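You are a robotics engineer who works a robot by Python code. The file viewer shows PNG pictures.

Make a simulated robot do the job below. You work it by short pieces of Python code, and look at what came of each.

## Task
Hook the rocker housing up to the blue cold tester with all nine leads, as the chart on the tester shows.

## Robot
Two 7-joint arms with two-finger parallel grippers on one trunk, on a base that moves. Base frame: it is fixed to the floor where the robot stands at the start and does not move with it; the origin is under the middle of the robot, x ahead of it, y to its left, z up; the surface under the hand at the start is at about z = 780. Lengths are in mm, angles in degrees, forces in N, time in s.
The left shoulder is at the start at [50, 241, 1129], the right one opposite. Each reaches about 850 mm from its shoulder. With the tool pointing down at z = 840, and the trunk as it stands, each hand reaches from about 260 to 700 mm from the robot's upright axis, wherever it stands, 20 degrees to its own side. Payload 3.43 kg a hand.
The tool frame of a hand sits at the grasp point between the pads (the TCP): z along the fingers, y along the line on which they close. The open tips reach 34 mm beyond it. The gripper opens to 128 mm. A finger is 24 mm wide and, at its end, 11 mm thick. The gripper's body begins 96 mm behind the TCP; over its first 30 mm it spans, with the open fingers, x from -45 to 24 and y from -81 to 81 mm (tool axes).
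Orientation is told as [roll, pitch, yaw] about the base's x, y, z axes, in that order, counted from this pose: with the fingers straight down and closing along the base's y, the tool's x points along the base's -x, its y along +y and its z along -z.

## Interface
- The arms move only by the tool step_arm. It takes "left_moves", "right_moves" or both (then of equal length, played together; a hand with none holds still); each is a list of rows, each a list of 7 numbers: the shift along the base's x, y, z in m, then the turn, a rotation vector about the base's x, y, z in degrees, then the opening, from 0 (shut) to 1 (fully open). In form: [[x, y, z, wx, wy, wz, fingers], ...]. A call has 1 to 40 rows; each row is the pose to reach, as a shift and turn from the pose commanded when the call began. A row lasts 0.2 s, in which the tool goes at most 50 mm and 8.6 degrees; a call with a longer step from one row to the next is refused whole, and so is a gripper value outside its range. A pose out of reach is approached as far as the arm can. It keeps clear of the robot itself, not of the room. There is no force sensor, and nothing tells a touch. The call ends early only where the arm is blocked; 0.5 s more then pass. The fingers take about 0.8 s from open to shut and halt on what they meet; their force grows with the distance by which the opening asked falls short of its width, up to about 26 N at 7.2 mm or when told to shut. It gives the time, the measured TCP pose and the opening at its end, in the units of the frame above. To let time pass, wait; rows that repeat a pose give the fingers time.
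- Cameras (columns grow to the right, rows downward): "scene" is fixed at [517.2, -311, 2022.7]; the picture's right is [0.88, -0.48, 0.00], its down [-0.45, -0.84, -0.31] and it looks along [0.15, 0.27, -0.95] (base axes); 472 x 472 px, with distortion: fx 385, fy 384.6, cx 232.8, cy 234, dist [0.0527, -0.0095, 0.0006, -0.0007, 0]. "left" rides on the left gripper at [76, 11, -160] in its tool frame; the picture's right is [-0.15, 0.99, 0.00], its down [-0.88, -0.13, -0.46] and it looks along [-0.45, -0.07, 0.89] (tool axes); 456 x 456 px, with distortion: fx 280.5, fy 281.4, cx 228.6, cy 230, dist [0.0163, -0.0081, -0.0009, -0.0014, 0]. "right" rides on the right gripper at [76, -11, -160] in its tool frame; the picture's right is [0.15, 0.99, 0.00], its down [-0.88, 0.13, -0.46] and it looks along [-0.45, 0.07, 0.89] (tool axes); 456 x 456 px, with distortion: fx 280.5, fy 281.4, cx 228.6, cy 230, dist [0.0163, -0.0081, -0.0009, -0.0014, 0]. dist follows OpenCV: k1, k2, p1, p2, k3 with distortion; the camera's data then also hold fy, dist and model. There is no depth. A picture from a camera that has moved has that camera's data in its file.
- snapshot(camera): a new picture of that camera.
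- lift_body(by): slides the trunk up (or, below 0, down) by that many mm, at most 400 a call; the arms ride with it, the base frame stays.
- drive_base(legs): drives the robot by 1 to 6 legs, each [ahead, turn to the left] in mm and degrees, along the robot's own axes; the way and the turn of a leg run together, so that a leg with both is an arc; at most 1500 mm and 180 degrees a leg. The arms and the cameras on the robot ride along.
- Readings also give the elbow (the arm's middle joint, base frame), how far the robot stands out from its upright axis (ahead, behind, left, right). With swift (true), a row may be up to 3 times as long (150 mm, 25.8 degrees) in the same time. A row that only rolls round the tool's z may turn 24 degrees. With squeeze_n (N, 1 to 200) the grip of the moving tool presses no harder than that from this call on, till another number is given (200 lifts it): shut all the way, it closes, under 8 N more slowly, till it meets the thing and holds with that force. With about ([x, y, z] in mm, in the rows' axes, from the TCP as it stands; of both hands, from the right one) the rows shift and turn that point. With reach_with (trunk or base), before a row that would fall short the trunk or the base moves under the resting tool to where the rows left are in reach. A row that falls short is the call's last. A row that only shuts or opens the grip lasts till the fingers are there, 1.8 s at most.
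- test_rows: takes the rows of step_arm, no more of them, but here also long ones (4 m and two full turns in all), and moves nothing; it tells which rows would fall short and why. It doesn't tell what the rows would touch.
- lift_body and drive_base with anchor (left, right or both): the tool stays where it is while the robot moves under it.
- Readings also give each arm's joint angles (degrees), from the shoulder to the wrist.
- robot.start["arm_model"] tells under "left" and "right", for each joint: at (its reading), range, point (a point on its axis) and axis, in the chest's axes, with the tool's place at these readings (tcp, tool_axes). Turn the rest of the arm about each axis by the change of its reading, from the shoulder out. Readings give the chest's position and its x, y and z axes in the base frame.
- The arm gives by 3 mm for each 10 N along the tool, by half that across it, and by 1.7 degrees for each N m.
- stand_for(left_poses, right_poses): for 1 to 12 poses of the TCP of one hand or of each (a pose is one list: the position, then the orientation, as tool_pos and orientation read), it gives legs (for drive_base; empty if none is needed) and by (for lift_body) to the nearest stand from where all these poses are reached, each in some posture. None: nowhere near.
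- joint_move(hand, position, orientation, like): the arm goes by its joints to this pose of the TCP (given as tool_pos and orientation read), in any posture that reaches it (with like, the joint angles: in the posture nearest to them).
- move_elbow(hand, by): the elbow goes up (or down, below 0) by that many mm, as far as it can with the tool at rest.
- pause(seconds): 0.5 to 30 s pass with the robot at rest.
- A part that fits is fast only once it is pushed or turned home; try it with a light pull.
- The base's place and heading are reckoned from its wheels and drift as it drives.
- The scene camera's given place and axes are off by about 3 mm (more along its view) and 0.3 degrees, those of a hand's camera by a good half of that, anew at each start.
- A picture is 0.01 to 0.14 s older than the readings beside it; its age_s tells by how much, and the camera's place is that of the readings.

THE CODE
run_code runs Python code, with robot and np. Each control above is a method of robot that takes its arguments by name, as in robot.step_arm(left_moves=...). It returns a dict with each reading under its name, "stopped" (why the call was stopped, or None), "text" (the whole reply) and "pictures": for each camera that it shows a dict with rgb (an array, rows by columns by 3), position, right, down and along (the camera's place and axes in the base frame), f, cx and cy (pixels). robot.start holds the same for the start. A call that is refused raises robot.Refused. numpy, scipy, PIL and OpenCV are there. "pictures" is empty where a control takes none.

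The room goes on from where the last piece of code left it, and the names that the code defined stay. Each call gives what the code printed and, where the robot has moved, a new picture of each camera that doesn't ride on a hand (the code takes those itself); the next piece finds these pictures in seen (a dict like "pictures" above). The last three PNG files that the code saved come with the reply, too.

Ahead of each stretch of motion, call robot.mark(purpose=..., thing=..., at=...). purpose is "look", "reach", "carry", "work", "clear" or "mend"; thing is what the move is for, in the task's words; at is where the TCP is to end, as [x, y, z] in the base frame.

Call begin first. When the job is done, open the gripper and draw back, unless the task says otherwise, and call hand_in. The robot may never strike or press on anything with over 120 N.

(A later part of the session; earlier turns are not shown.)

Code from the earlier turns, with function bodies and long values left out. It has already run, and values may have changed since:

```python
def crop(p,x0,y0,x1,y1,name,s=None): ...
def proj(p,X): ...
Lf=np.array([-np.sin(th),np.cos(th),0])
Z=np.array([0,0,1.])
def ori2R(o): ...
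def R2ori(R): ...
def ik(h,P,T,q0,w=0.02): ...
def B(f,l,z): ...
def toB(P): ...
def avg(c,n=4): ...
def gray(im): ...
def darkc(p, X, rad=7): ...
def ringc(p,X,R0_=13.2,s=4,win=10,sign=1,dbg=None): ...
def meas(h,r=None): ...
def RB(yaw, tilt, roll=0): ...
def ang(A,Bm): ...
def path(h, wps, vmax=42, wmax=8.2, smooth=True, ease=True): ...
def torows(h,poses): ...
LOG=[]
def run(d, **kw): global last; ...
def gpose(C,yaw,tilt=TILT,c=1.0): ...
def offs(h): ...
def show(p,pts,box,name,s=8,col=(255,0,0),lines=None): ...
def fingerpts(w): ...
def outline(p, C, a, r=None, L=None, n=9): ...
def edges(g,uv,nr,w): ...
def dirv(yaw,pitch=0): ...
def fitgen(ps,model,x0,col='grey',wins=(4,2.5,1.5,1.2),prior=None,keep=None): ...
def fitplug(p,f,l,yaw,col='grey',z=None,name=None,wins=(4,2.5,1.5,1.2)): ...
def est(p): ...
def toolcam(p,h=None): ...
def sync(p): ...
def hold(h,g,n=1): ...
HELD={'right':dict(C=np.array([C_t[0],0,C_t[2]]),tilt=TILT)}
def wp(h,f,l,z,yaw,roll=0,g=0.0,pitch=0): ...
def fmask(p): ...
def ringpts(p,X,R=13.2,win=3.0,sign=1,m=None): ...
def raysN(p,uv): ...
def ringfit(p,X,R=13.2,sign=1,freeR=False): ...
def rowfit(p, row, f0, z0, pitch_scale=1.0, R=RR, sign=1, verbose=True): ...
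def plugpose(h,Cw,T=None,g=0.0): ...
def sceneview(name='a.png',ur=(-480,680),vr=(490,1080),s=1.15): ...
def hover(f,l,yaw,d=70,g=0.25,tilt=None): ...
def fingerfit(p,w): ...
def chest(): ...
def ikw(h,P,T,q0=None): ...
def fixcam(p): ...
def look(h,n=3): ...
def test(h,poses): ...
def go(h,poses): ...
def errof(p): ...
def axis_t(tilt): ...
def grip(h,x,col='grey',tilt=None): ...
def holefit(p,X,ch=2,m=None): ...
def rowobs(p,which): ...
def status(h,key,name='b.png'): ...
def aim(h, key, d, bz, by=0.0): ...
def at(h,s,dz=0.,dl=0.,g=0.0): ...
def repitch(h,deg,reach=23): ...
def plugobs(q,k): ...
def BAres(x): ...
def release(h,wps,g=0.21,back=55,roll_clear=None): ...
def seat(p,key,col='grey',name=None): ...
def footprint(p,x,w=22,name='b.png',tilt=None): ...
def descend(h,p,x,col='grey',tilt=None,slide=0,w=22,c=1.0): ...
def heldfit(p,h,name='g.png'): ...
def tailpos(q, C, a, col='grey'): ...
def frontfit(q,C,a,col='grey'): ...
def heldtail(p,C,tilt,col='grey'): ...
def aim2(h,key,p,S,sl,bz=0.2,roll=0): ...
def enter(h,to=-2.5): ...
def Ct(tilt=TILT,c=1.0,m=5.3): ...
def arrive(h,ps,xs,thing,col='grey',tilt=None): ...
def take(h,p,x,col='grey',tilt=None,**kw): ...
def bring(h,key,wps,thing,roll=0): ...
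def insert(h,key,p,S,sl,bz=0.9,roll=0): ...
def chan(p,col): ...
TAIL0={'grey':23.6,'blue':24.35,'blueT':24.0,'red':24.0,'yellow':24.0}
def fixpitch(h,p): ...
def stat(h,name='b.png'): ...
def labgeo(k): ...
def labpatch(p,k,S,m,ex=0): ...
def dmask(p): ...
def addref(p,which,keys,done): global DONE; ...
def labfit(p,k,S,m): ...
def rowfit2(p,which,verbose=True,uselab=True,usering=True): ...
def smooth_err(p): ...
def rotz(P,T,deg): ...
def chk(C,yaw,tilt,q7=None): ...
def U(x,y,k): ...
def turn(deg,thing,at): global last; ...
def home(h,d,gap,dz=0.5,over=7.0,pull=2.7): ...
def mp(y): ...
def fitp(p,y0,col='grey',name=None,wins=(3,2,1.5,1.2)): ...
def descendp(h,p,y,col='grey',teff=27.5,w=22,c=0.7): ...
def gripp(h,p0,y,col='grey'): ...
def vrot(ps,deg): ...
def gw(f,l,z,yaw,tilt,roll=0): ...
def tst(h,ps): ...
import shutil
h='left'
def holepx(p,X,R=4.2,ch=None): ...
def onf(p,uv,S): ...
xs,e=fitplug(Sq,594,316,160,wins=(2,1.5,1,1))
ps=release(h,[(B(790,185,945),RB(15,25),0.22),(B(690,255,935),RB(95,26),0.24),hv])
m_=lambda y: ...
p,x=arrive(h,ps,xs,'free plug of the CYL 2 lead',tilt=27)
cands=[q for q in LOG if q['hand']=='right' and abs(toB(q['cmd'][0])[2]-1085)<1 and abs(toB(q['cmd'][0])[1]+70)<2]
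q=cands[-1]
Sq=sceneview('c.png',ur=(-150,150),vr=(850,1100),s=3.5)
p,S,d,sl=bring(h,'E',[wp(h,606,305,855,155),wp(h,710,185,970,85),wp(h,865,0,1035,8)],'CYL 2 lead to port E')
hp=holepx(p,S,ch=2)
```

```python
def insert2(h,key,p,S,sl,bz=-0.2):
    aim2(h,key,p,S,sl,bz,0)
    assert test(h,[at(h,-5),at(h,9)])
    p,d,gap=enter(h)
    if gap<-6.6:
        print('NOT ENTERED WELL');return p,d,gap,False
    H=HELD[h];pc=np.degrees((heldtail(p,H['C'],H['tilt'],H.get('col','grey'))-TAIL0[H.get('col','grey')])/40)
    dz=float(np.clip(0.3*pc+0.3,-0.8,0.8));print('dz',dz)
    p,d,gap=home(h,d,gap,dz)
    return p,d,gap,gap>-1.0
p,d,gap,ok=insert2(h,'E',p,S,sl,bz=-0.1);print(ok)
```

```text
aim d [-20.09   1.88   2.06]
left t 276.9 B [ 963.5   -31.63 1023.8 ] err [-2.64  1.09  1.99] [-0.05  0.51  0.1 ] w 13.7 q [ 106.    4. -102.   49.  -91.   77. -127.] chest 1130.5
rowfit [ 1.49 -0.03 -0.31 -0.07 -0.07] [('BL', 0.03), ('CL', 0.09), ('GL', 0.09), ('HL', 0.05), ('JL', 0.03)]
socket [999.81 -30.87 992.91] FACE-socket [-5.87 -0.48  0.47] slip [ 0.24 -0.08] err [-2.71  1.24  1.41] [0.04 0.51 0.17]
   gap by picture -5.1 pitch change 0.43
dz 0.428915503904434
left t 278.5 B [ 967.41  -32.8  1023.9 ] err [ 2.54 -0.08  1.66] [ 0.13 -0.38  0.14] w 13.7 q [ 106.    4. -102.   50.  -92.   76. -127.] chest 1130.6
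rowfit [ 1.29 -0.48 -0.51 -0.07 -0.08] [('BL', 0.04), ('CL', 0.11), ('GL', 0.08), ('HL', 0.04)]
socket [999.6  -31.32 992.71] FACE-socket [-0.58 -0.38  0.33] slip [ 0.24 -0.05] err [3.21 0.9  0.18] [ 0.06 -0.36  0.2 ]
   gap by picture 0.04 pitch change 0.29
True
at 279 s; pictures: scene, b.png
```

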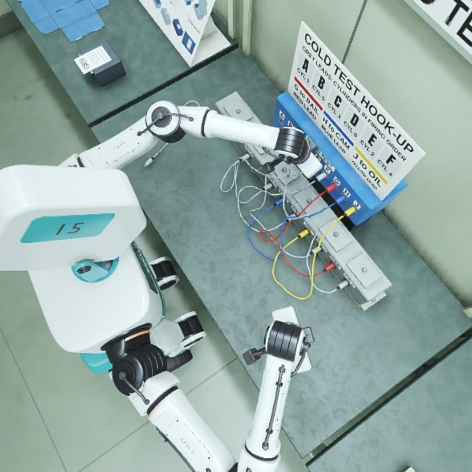

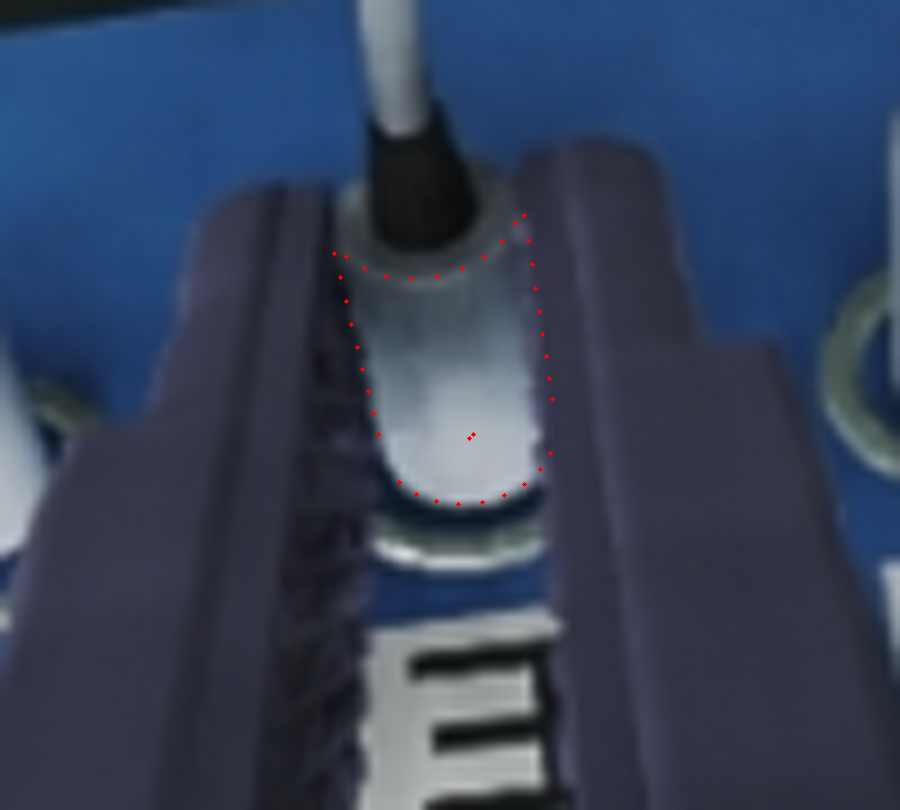

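```python
xs=np.array([607.9,371,197.5]);hv=hover(*xs,tilt=25)
ps=release(h,[(B(840,60,1080),RB(18,26),0.22),(B(700,280,985),RB(115,25),0.24),hv])
pp=LOG[-1]
p,x=arrive(h,ps,xs,'grey lead for CYL 1',tilt=25)
print(fitp(p,[*x,0.5]))
```

```text
left t 279.4 B [ 965.94  -31.26 1023.4 ] err [1.08 1.46 1.16] [-0.    0.01  0.1 ] w 26.9 q [ 106.    4. -102.   50.  -91.   76. -127.] chest 1130.6
seat E (array([ 0.37, -0.31]), 0.05) err [0.88 1.55 0.01]
left t 285.6 B [652.15 387.12 880.3 ] err [0.25 2.24 1.47] [ 0.5  -0.01  0.39] w 31.8 q [ 114.   78. -125.   97.  -71.   97.   40.] chest 1131.6
plug [609.2  371.3  197.74] 0.26 err [ 1.86  0.96 -0.39]
(array([609.26, 371.3 , 197.8 ,  -0.57]), 0.2526353955851873)
at 286 s; pictures: scene, a.png, b.png, c.png
```

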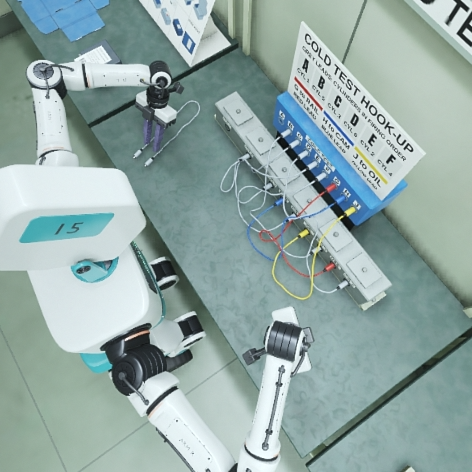

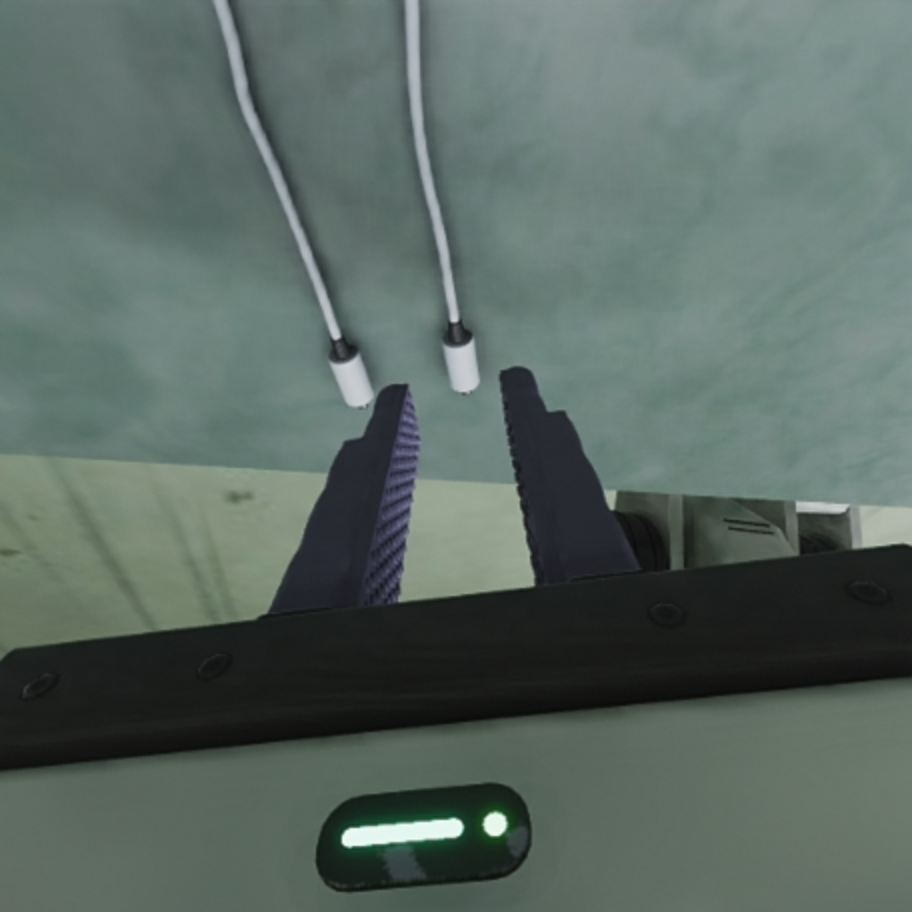

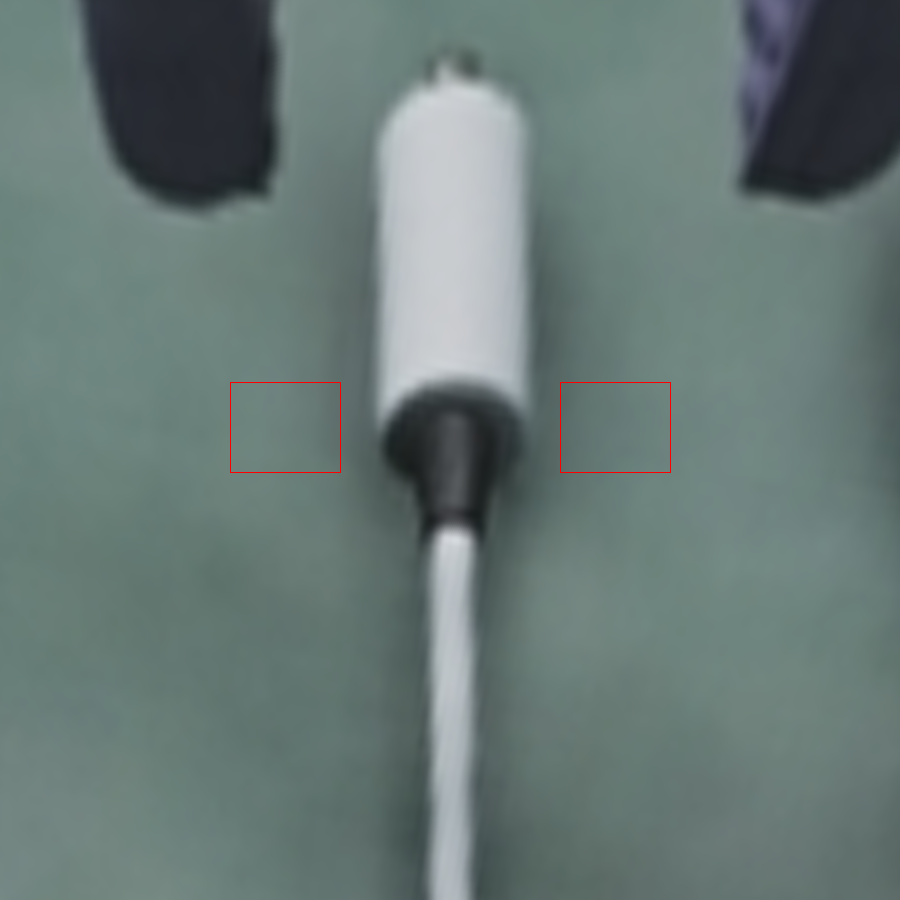

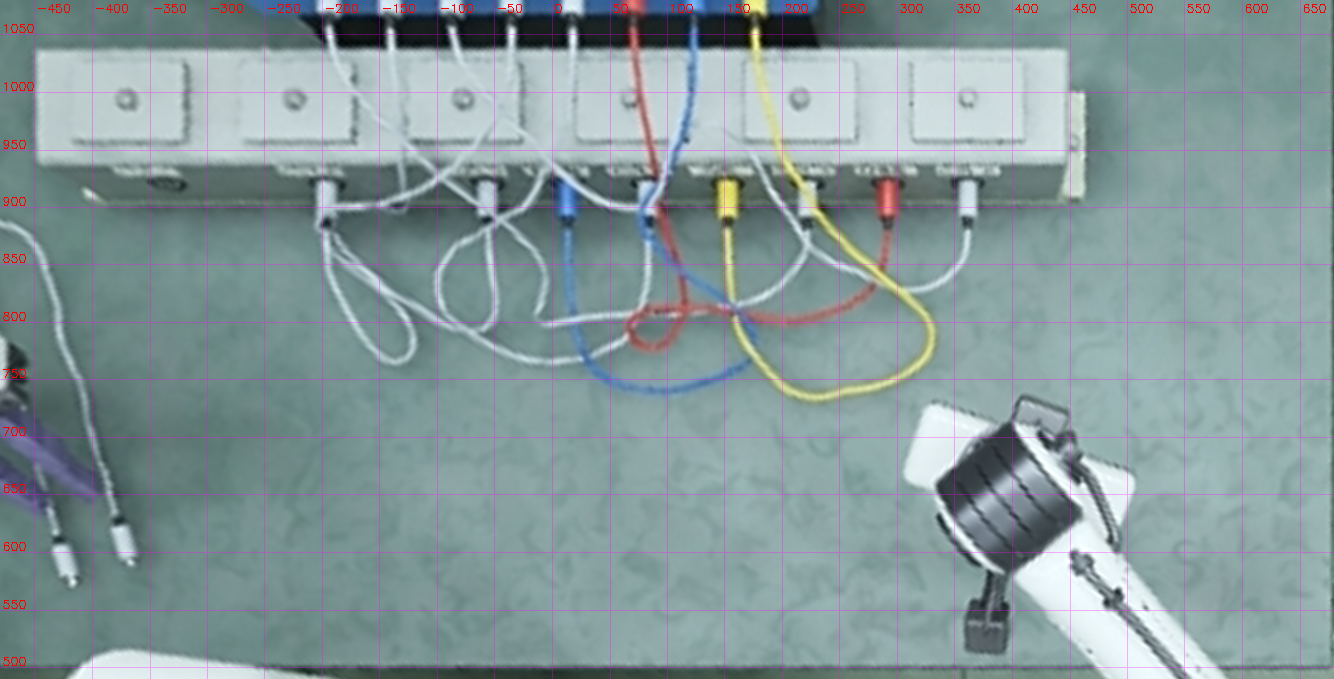

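```python
x2=take(h,p,x,tilt=25)
assert 4<float((HELD[h]['C']+axis_t(HELD[h]['tilt'])*14-np.array([-12,0,34]))@axis_t(HELD[h]['tilt']))<8
p,S,d,sl=bring(h,'1',[wp(h,616,367,850,188),wp(h,690,328,885,95),wp(h,785,303,872,10)],'grey lead to CYL 1')
hp=holepx(p,S+Z*0.33);dh=onf(p,hp,S+Z*0.33);print('hole minus model (l,z)',dh)
```

```text
left t 286.8 B [622.86 376.68 816.2 ] err [0.37 1.22 1.18] [ 0.33  0.14 -0.05] w 21.5 q [ 105.   81. -125.  102.  -75.   88.   42.] chest 1129.8
plug [608.27 370.56 197.43] 0.23 in tool [-2.01  0.83 33.51] want [-2.58  0.   33.62] corner over bench 1.14
left t 287.6 B [622.97 376.77 816.1 ] err [0.47 1.31 1.08] [0.21 0.2  0.39] w 13.6 q [ 105.   81. -125.  102.  -75.   88.   42.] chest 1129.7
held {'C': array([-2.23,  0.  , 33.61]), 'tilt': 24.963970091421317, 'col': 'grey', 'dy': np.float64(-0.5251574874990876)} before [-2.    0.83 33.51] fit [ 0.25 -0.53] 0.27
held [-2.36  0.   33.67] tilt 24.96 tail 23.6 nose margin 5.13
left t 293.5 B [850.81 298.49 877.7 ] err [ 0.66  0.69 -0.03] [-0.28  0.04 -0.03] w 13.6 q [ 107.   67. -118.  106. -106.   59. -130.] chest 1129.8
held [-2.26  0.   33.61] tilt 25.04 tail 23.6 nose margin 5.01
rowfit [ 1.    1.57 -0.04 -0.03  0.01] [('2L', 0.03)]
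socket [900.21 299.37 846.96] FACE-socket [-18.06  -0.91   0.16] slip [-0.12 -0.37] err [ 1.75  0.82 -1.11] [-0.42 -0.09  0.11]
hole minus model (l,z) [-0.29 -0.27]
at 294 s; pictures: scene, c.png, a.png, b.png
```

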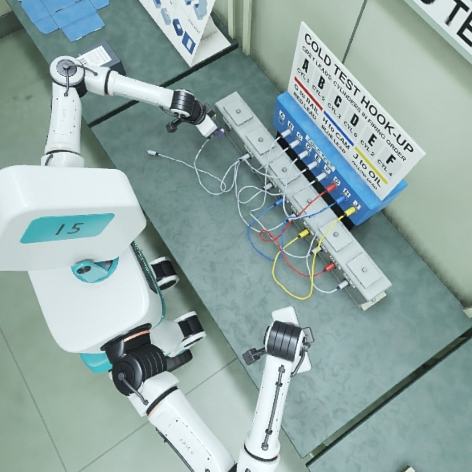

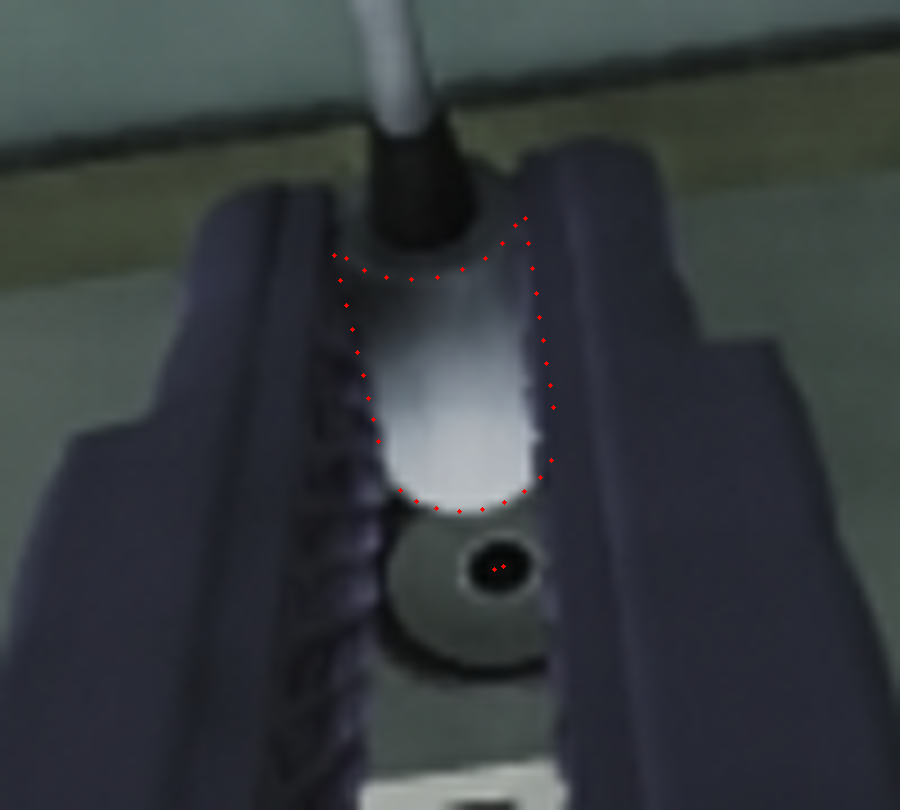

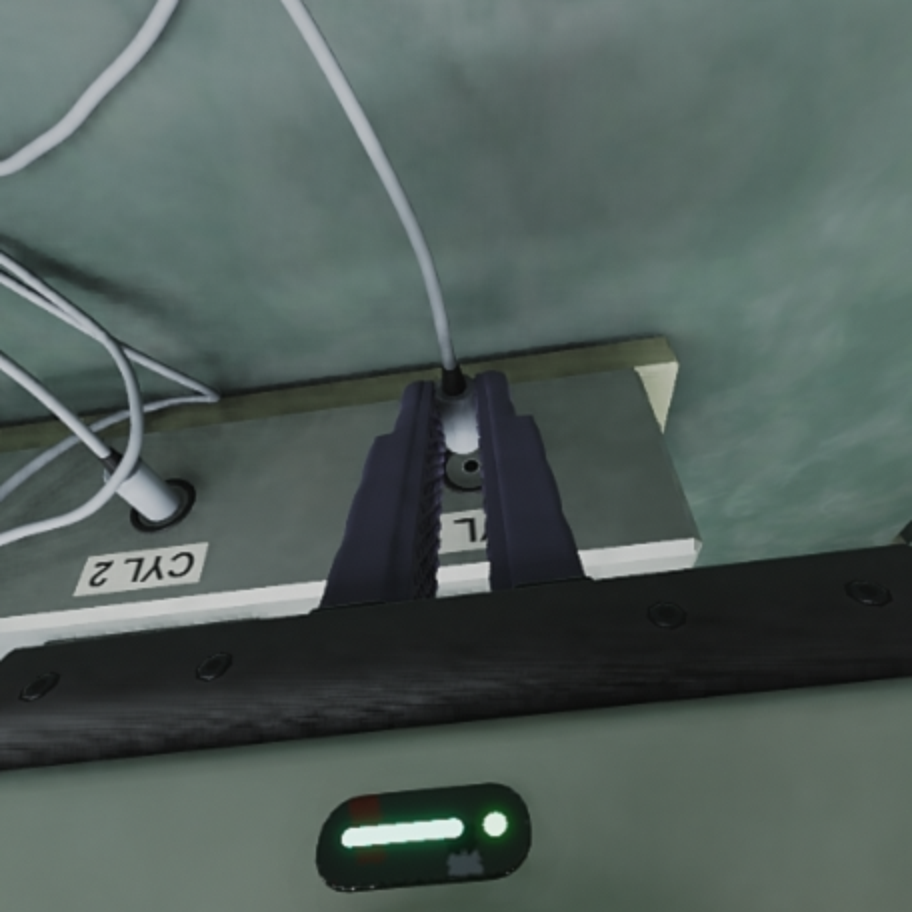

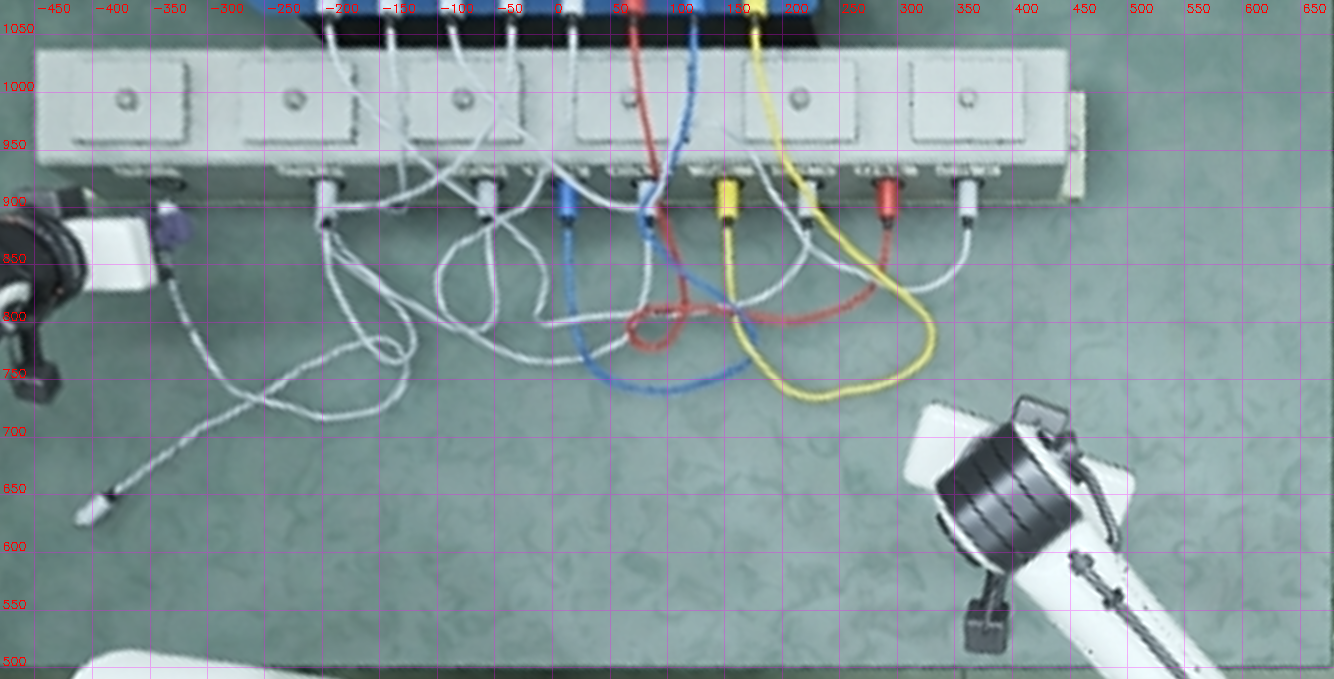

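```python
S2=S+Lf*dh[0]+Z*dh[1]
p,d,gap,ok=insert2(h,'1',p,S2,sl,bz=0.0);print(ok)
Sq=sceneview('a.png',ur=(-520,-50),vr=(540,940),s=2.2)
```

```text
aim d [-18.06  -0.99   0.1 ]
left t 295.2 B [862.81 299.08 878.6 ] err [-2.85  0.29  1.  ] [-0.14  0.52  0.06] w 13.6 q [ 108.   64. -120.  102. -104.   58. -131.] chest 1129.9
rowfit [ 0.32  0.41 -0.01 -0.01  0.  ] [('2L', 0.01)]
socket [899.52 298.21 846.99] FACE-socket [-6.05 -0.44  0.36] slip [-0.02 -0.39] err [-2.2  -0.97 -0.48] [-0.16  0.49  0.01]
   gap by picture -6.03 pitch change 1.29
dz 0.686746511713305
left t 296.7 B [867.83 299.02 878.3 ] err [2.68 0.23 0.02] [-0.17 -0.08 -0.18] w 13.6 q [ 108.   64. -120.  102. -104.   57. -131.] chest 1129.1
rowfit [ 1.22  1.16  0.06 -0.04 -0.01] [('2L', 0.02)]
socket [900.43 298.96 847.06] FACE-socket [-1.26  0.47  1.51] slip [-0.2  -0.39] err [ 3.65  0.67 -0.32] [-0.02 -0.2  -0.02]
   gap by picture -0.18 pitch change -0.07
True
at 297 s; pictures: scene, b.png, a.png
```

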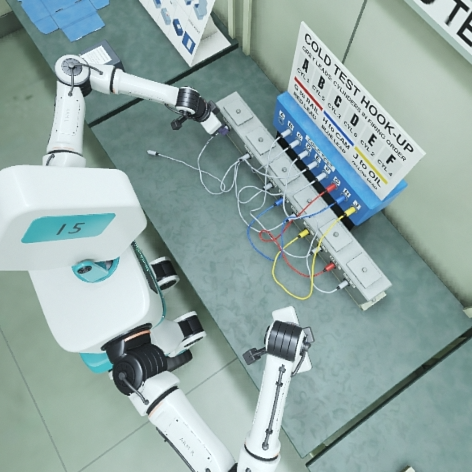

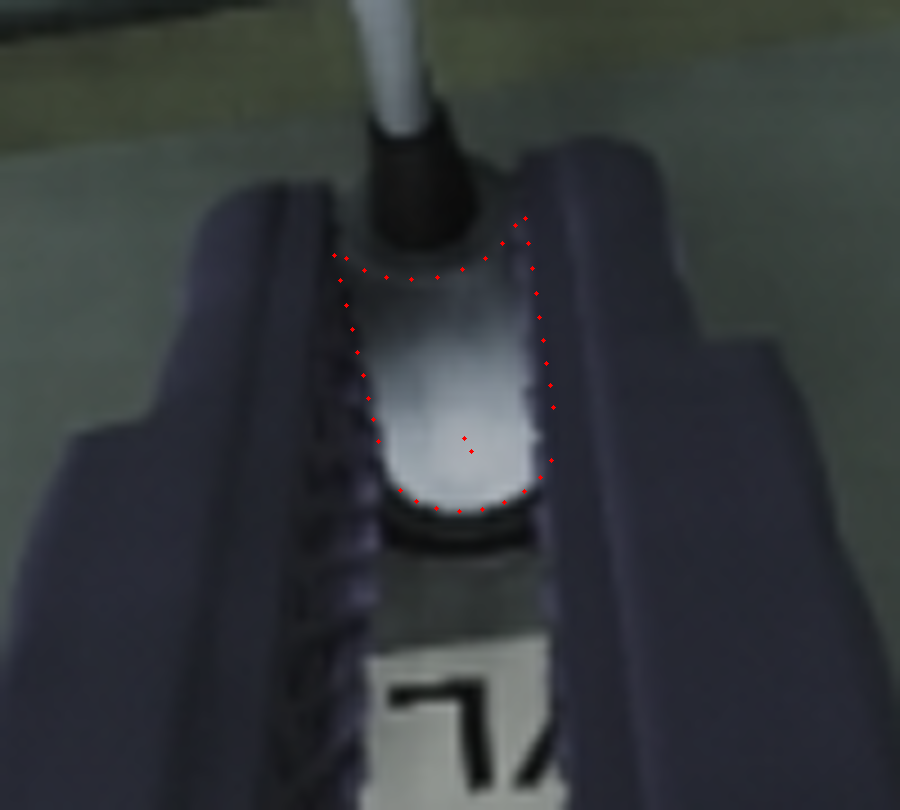

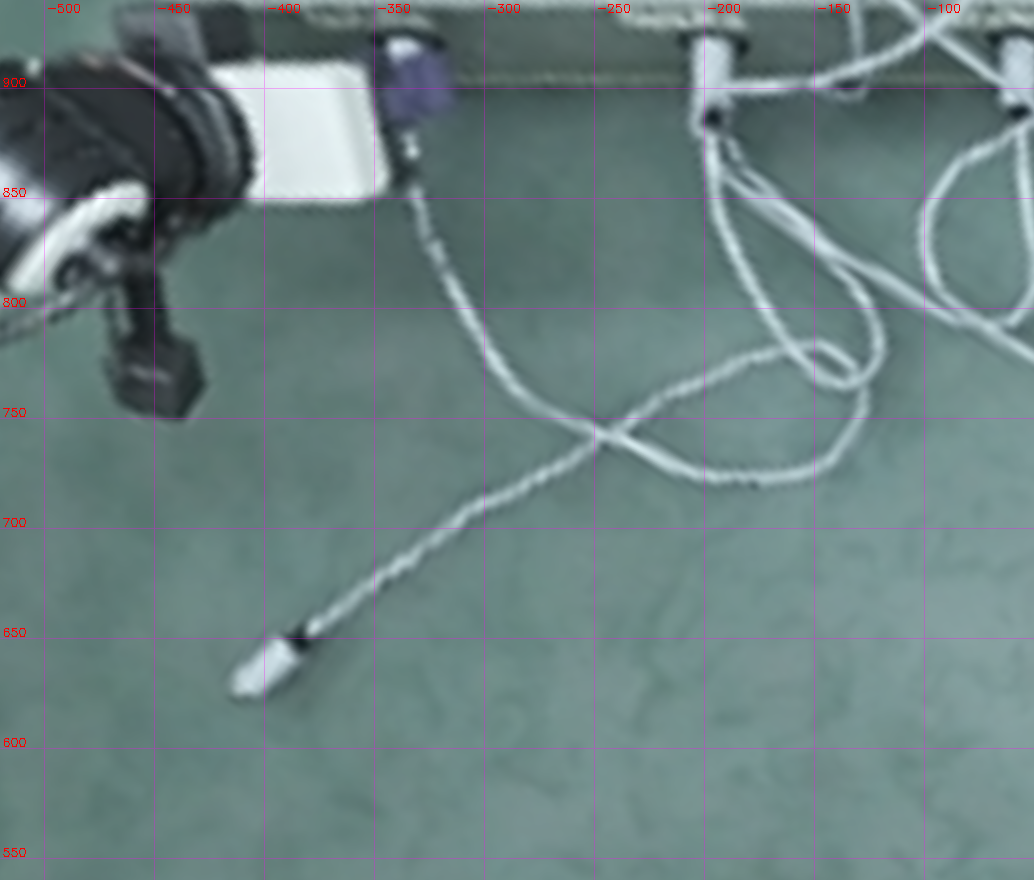

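```python
xs,e=fitplug(Sq,636,399,127,wins=(2,1.5,1,1));print(xs,e)
assert abs(xs[2]-127)<12
hv=hover(*xs,tilt=27)
ps=release(h,[(B(785,310,935),RB(15,25),0.22),(B(700,345,915),RB(85,26),0.24),hv])
shutil.copy('c.png','d.png')
p,x=arrive(h,ps,xs,'free plug of the CYL 1 lead',tilt=27)
print(fitp(p,[*x,0.5]))
```

```text
[638.37 397.57 130.55] 0.28941851944319724
left t 297.5 B [866.1  299.88 879.8 ] err [0.95 1.09 1.52] [-0.07 -0.17  0.06] w 27.2 q [ 108.   65. -120.  102. -104.   58. -131.] chest 1129.6
seat 1 (array([0.27, 0.2 ]), 0.05) err [0.32 0.83 0.25]
left t 301.8 B [671.07 361.56 879.3 ] err [0.7  1.38 1.69] [-0.01 -0.13  0.1 ] w 31.5 q [ 107.   66. -119.  109.  -88.  102.   -2.] chest 1133.0
plug [637.21 397.68 130.87] 0.25 err [ 1.8  -0.62  1.3 ]
(array([637.25, 397.61, 130.92,  -0.82]), 0.21586081249829647)
at 302 s; pictures: scene, a.png, b.png, c.png
```

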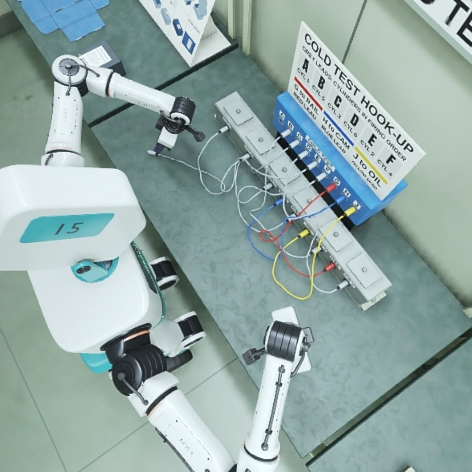

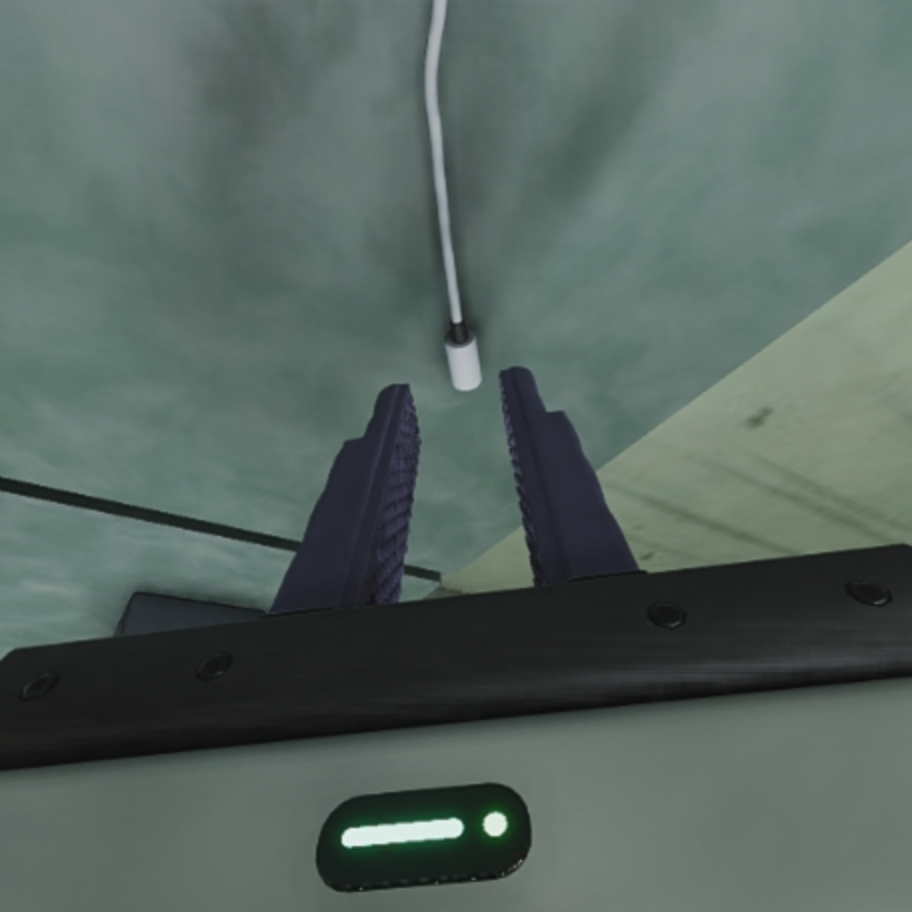

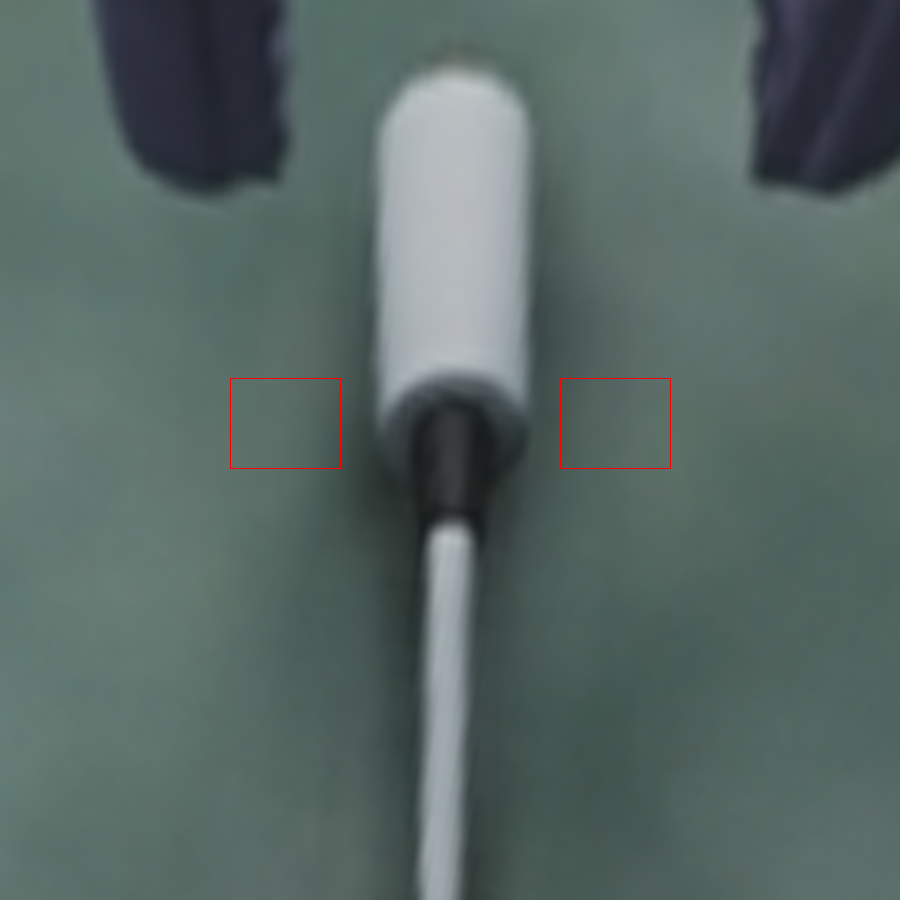

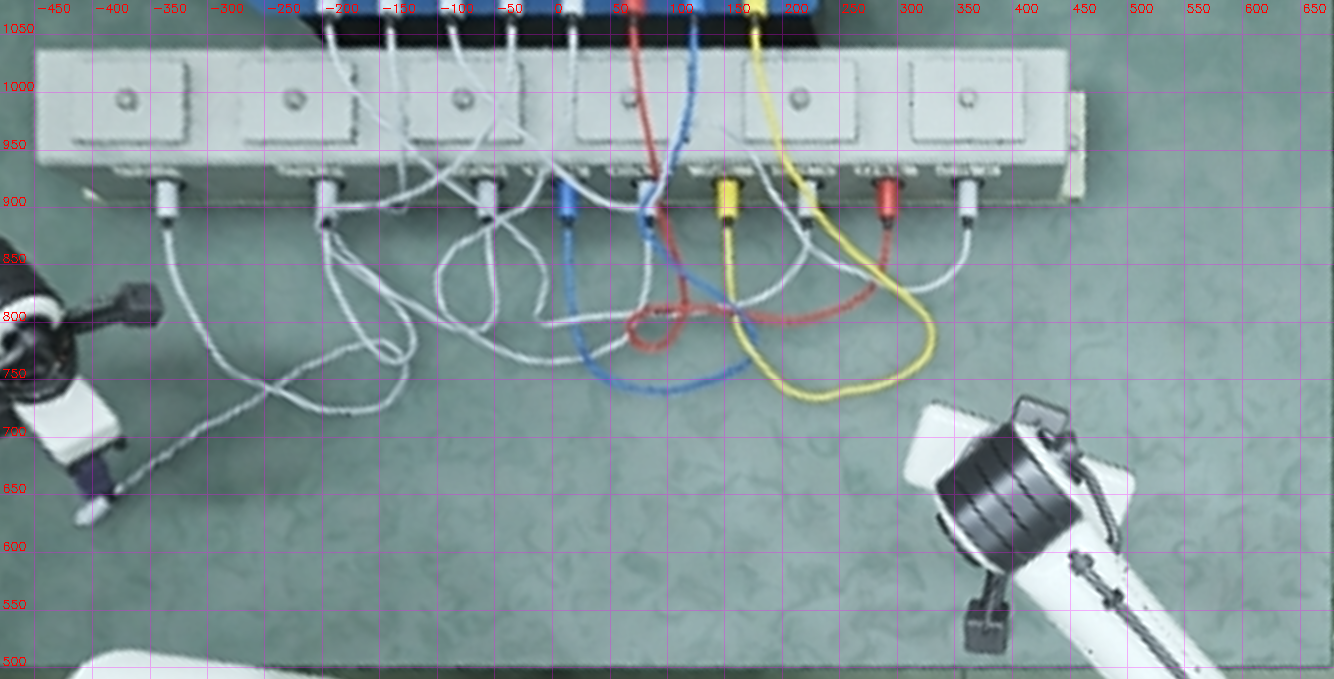

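```python
x2=take(h,p,x,tilt=27)
assert 4<float((HELD[h]['C']+axis_t(HELD[h]['tilt'])*14-np.array([-12,0,34]))@axis_t(HELD[h]['tilt']))<8
p,S,d,sl=bring(h,'A',[wp(h,643,390,855,125),wp(h,725,280,970,70),wp(h,865,165,1032,7)],'CYL 1 lead to port A')
hp=holepx(p,S,ch=2);dh=onf(p,hp,S);print('hole minus model (l,z)',dh)
```

```text
left t 303.1 B [648.26 385.27 816.4 ] err [1.21 0.28 2.06] [-0.  -0.   0.2] w 22.4 q [ 100.   70. -122.  110.  -96.   94.   -2.] chest 1133.0
plug [636.96 397.66 131.14] 0.21 in tool [-1.85 -0.3  33.83] want [-2.25  0.   33.97] corner over bench 1.06
left t 303.8 B [648.07 385.39 816.4 ] err [1.02 0.39 2.06] [-0.  -0.   0.2] w 13.4 q [ 100.   70. -122.  110.  -96.   94.   -2.] chest 1133.0
held {'C': array([-1.84,  0.  , 33.83]), 'tilt': 27.013981359511494, 'col': 'grey', 'dy': np.float64(-0.48198507844011784)} before [-1.85 -0.3  33.83] fit [-0.01 -0.48] 0.22
held [-1.97  0.   33.95] tilt 26.8 tail 23.6 nose margin 5.03
left t 308.2 B [ 949.2   144.44 1025.  ] err [0.97 0.24 1.18] [-0.38  0.26 -0.08] w 13.4 q [ 110.   35. -102.   78.  -94.   75. -130.] chest 1129.1
held [-1.99  0.   34.08] tilt 26.37 tail 23.6 nose margin 5.06
rowfit [-0.1   1.34 -0.71 -0.08  0.02] [('CL', 0.13), ('DL', 0.08), ('EL', 0.11)]
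socket [998.21 145.54 992.49] FACE-socket [-18.66  -0.52   1.47] slip [-0.09 -0.4 ] err [ 0.26  1.01 -0.36] [-0.35  0.11 -0.03]
hole minus model (l,z) [-0.11 -0.09]
at 308 s; pictures: scene, c.png, a.png, b.png
```

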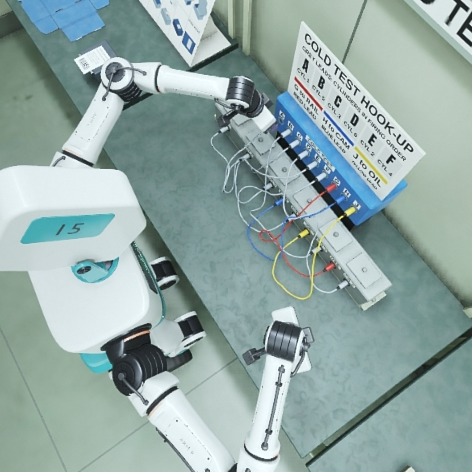

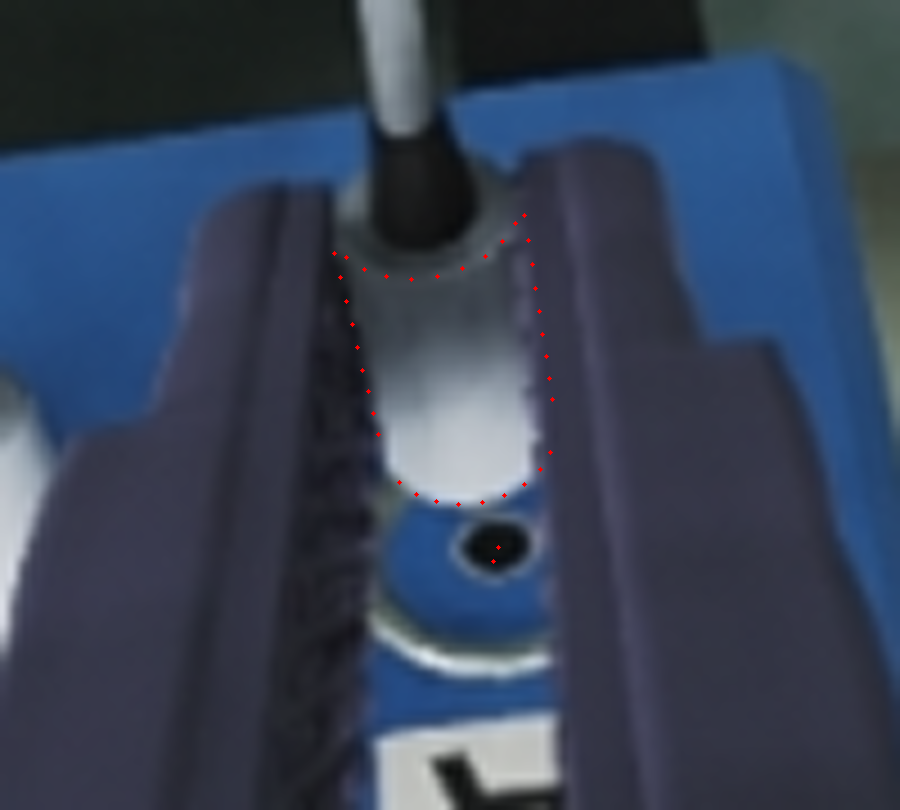

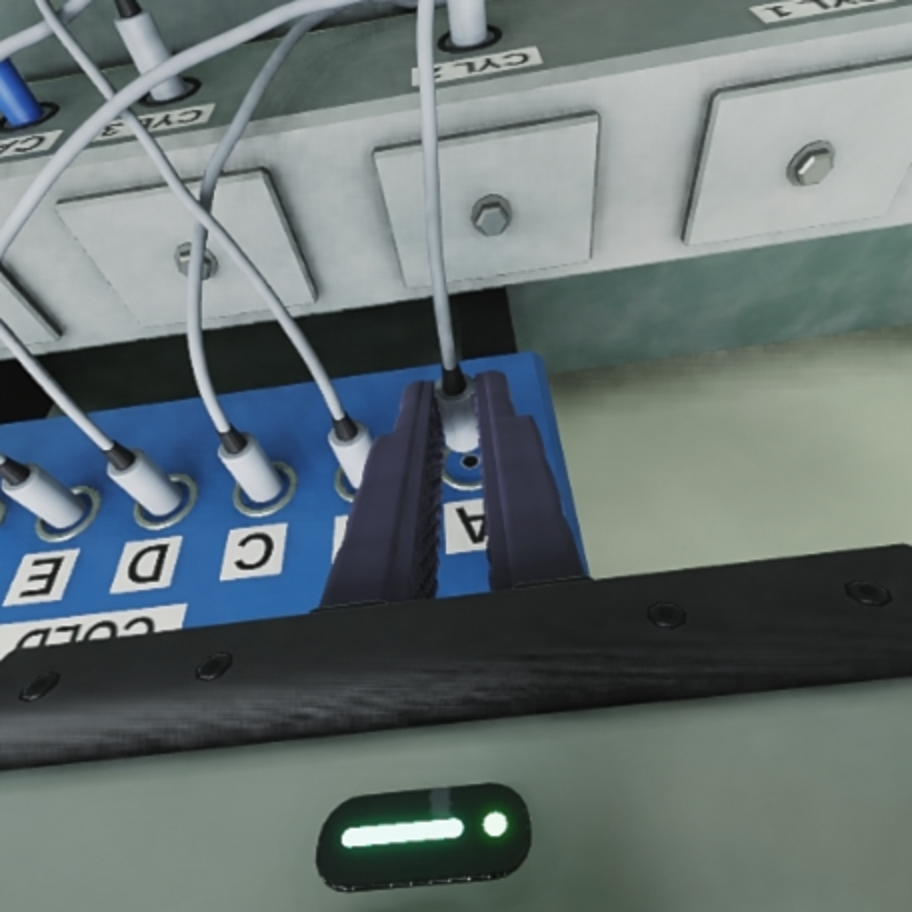

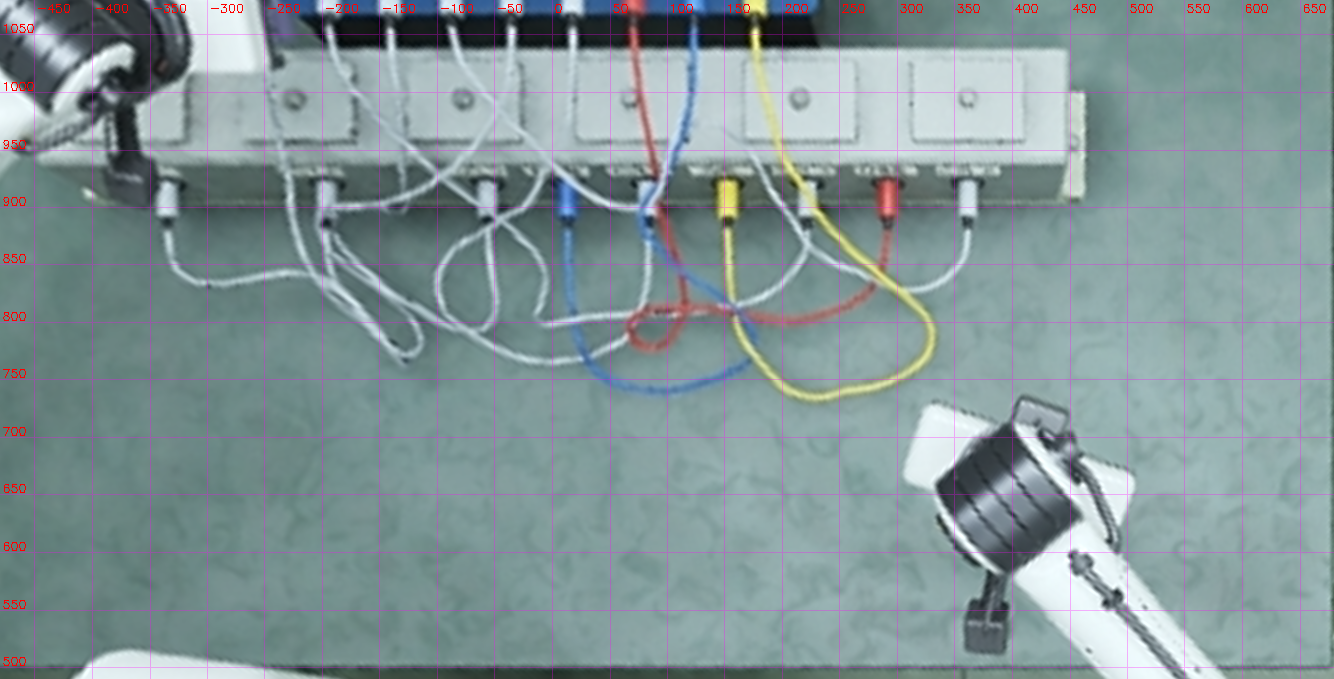

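```python
S2=S+Lf*dh[0]+Z*dh[1]
p,d,gap,ok=insert2(h,'A',p,S2,sl,bz=0.0);print(ok)
```

```text
aim d [-18.66  -0.8    1.57]
left t 309.5 B [ 962.6   146.01 1023.4 ] err [-2.01  1.    0.92] [-0.15  0.66 -0.04] w 13.4 q [ 109.   32. -102.   72.  -93.   75. -134.] chest 1129.8
rowfit [ 0.43  1.67 -0.48 -0.05  0.04] [('CL', 0.08), ('DL', 0.08)]
socket [998.74 145.87 992.71] FACE-socket [-4.82 -0.47 -0.42] slip [-0.03 -0.45] err [-1.31  0.5  -0.25] [-0.14  0.56 -0.09]
   gap by picture -5.33 pitch change 0.14
dz 0.3429718346348108
left t 311.0 B [ 968.99  145.62 1022.9 ] err [4.37 0.61 0.08] [-0.18  0.05 -0.09] w 13.4 q [ 108.   32. -102.   72.  -94.   75. -134.] chest 1130.8
rowfit [ 0.35  1.28 -0.4  -0.05  0.02] [('CL', 0.1), ('DL', 0.09)]
socket [998.66 145.48 992.79] FACE-socket [ 0.62 -0.4  -0.53] slip [ 0.04 -0.19] err [ 3.72  0.15 -0.93] [-0.12 -0.05 -0.02]
   gap by picture 0.06 pitch change 0.14
True
at 311 s; pictures: scene, b.png
```

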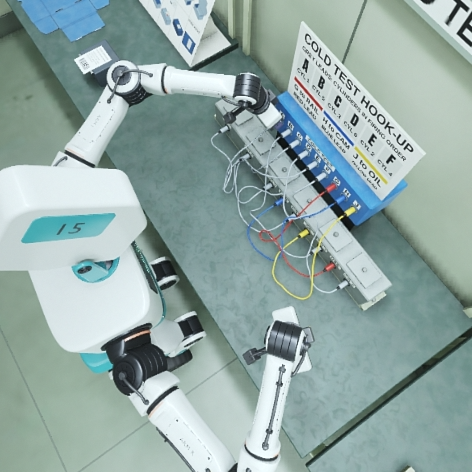

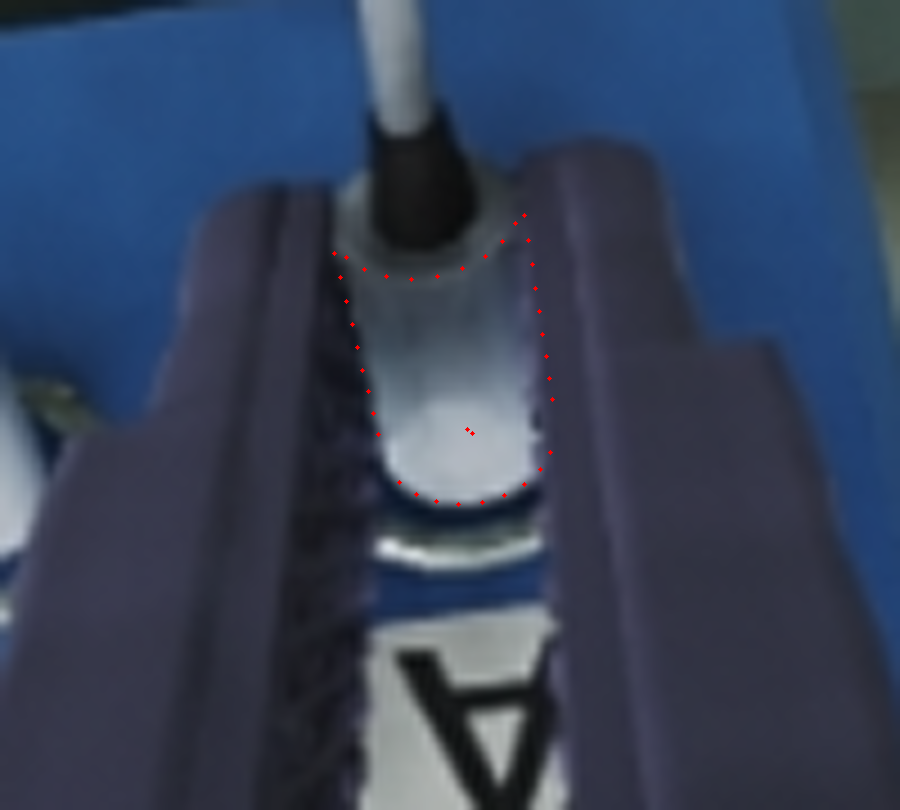

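```python
ps=release(h,[(B(840,165,1085),RB(0,26),0.4),(B(720,215,1080),RB(-8,25),0.8)])
run({h:ps})
pl=look('left');pr=look('right')
crop(pl,0,0,456,456,'a.png',2);crop(pr,0,0,456,456,'b.png',2)
Sq=avg('scene',6);crop(Sq,190,20,440,330,'c.png',4)
```

```text
left t 311.9 B [ 966.16  147.59 1023.7 ] err [1.54 2.58 0.88] [-0.08 -0.14  0.16] w 26.5 q [ 109.   33. -102.   72.  -94.   75. -133.] chest 1129.0
seat A (array([0.09, 0.16]), 0.08) err [-0.6   0.15  2.32]
left t 313.9 B [ 719.18  215.49 1079.8 ] err [-0.82  0.49 -0.2 ] [-0.1  -0.2   0.36] w 102.7 q [ 127.   69.  -96.  127.  -83.   91. -123.] chest 1131.4
at 314 s; pictures: scene, a.png, b.png, c.png
```

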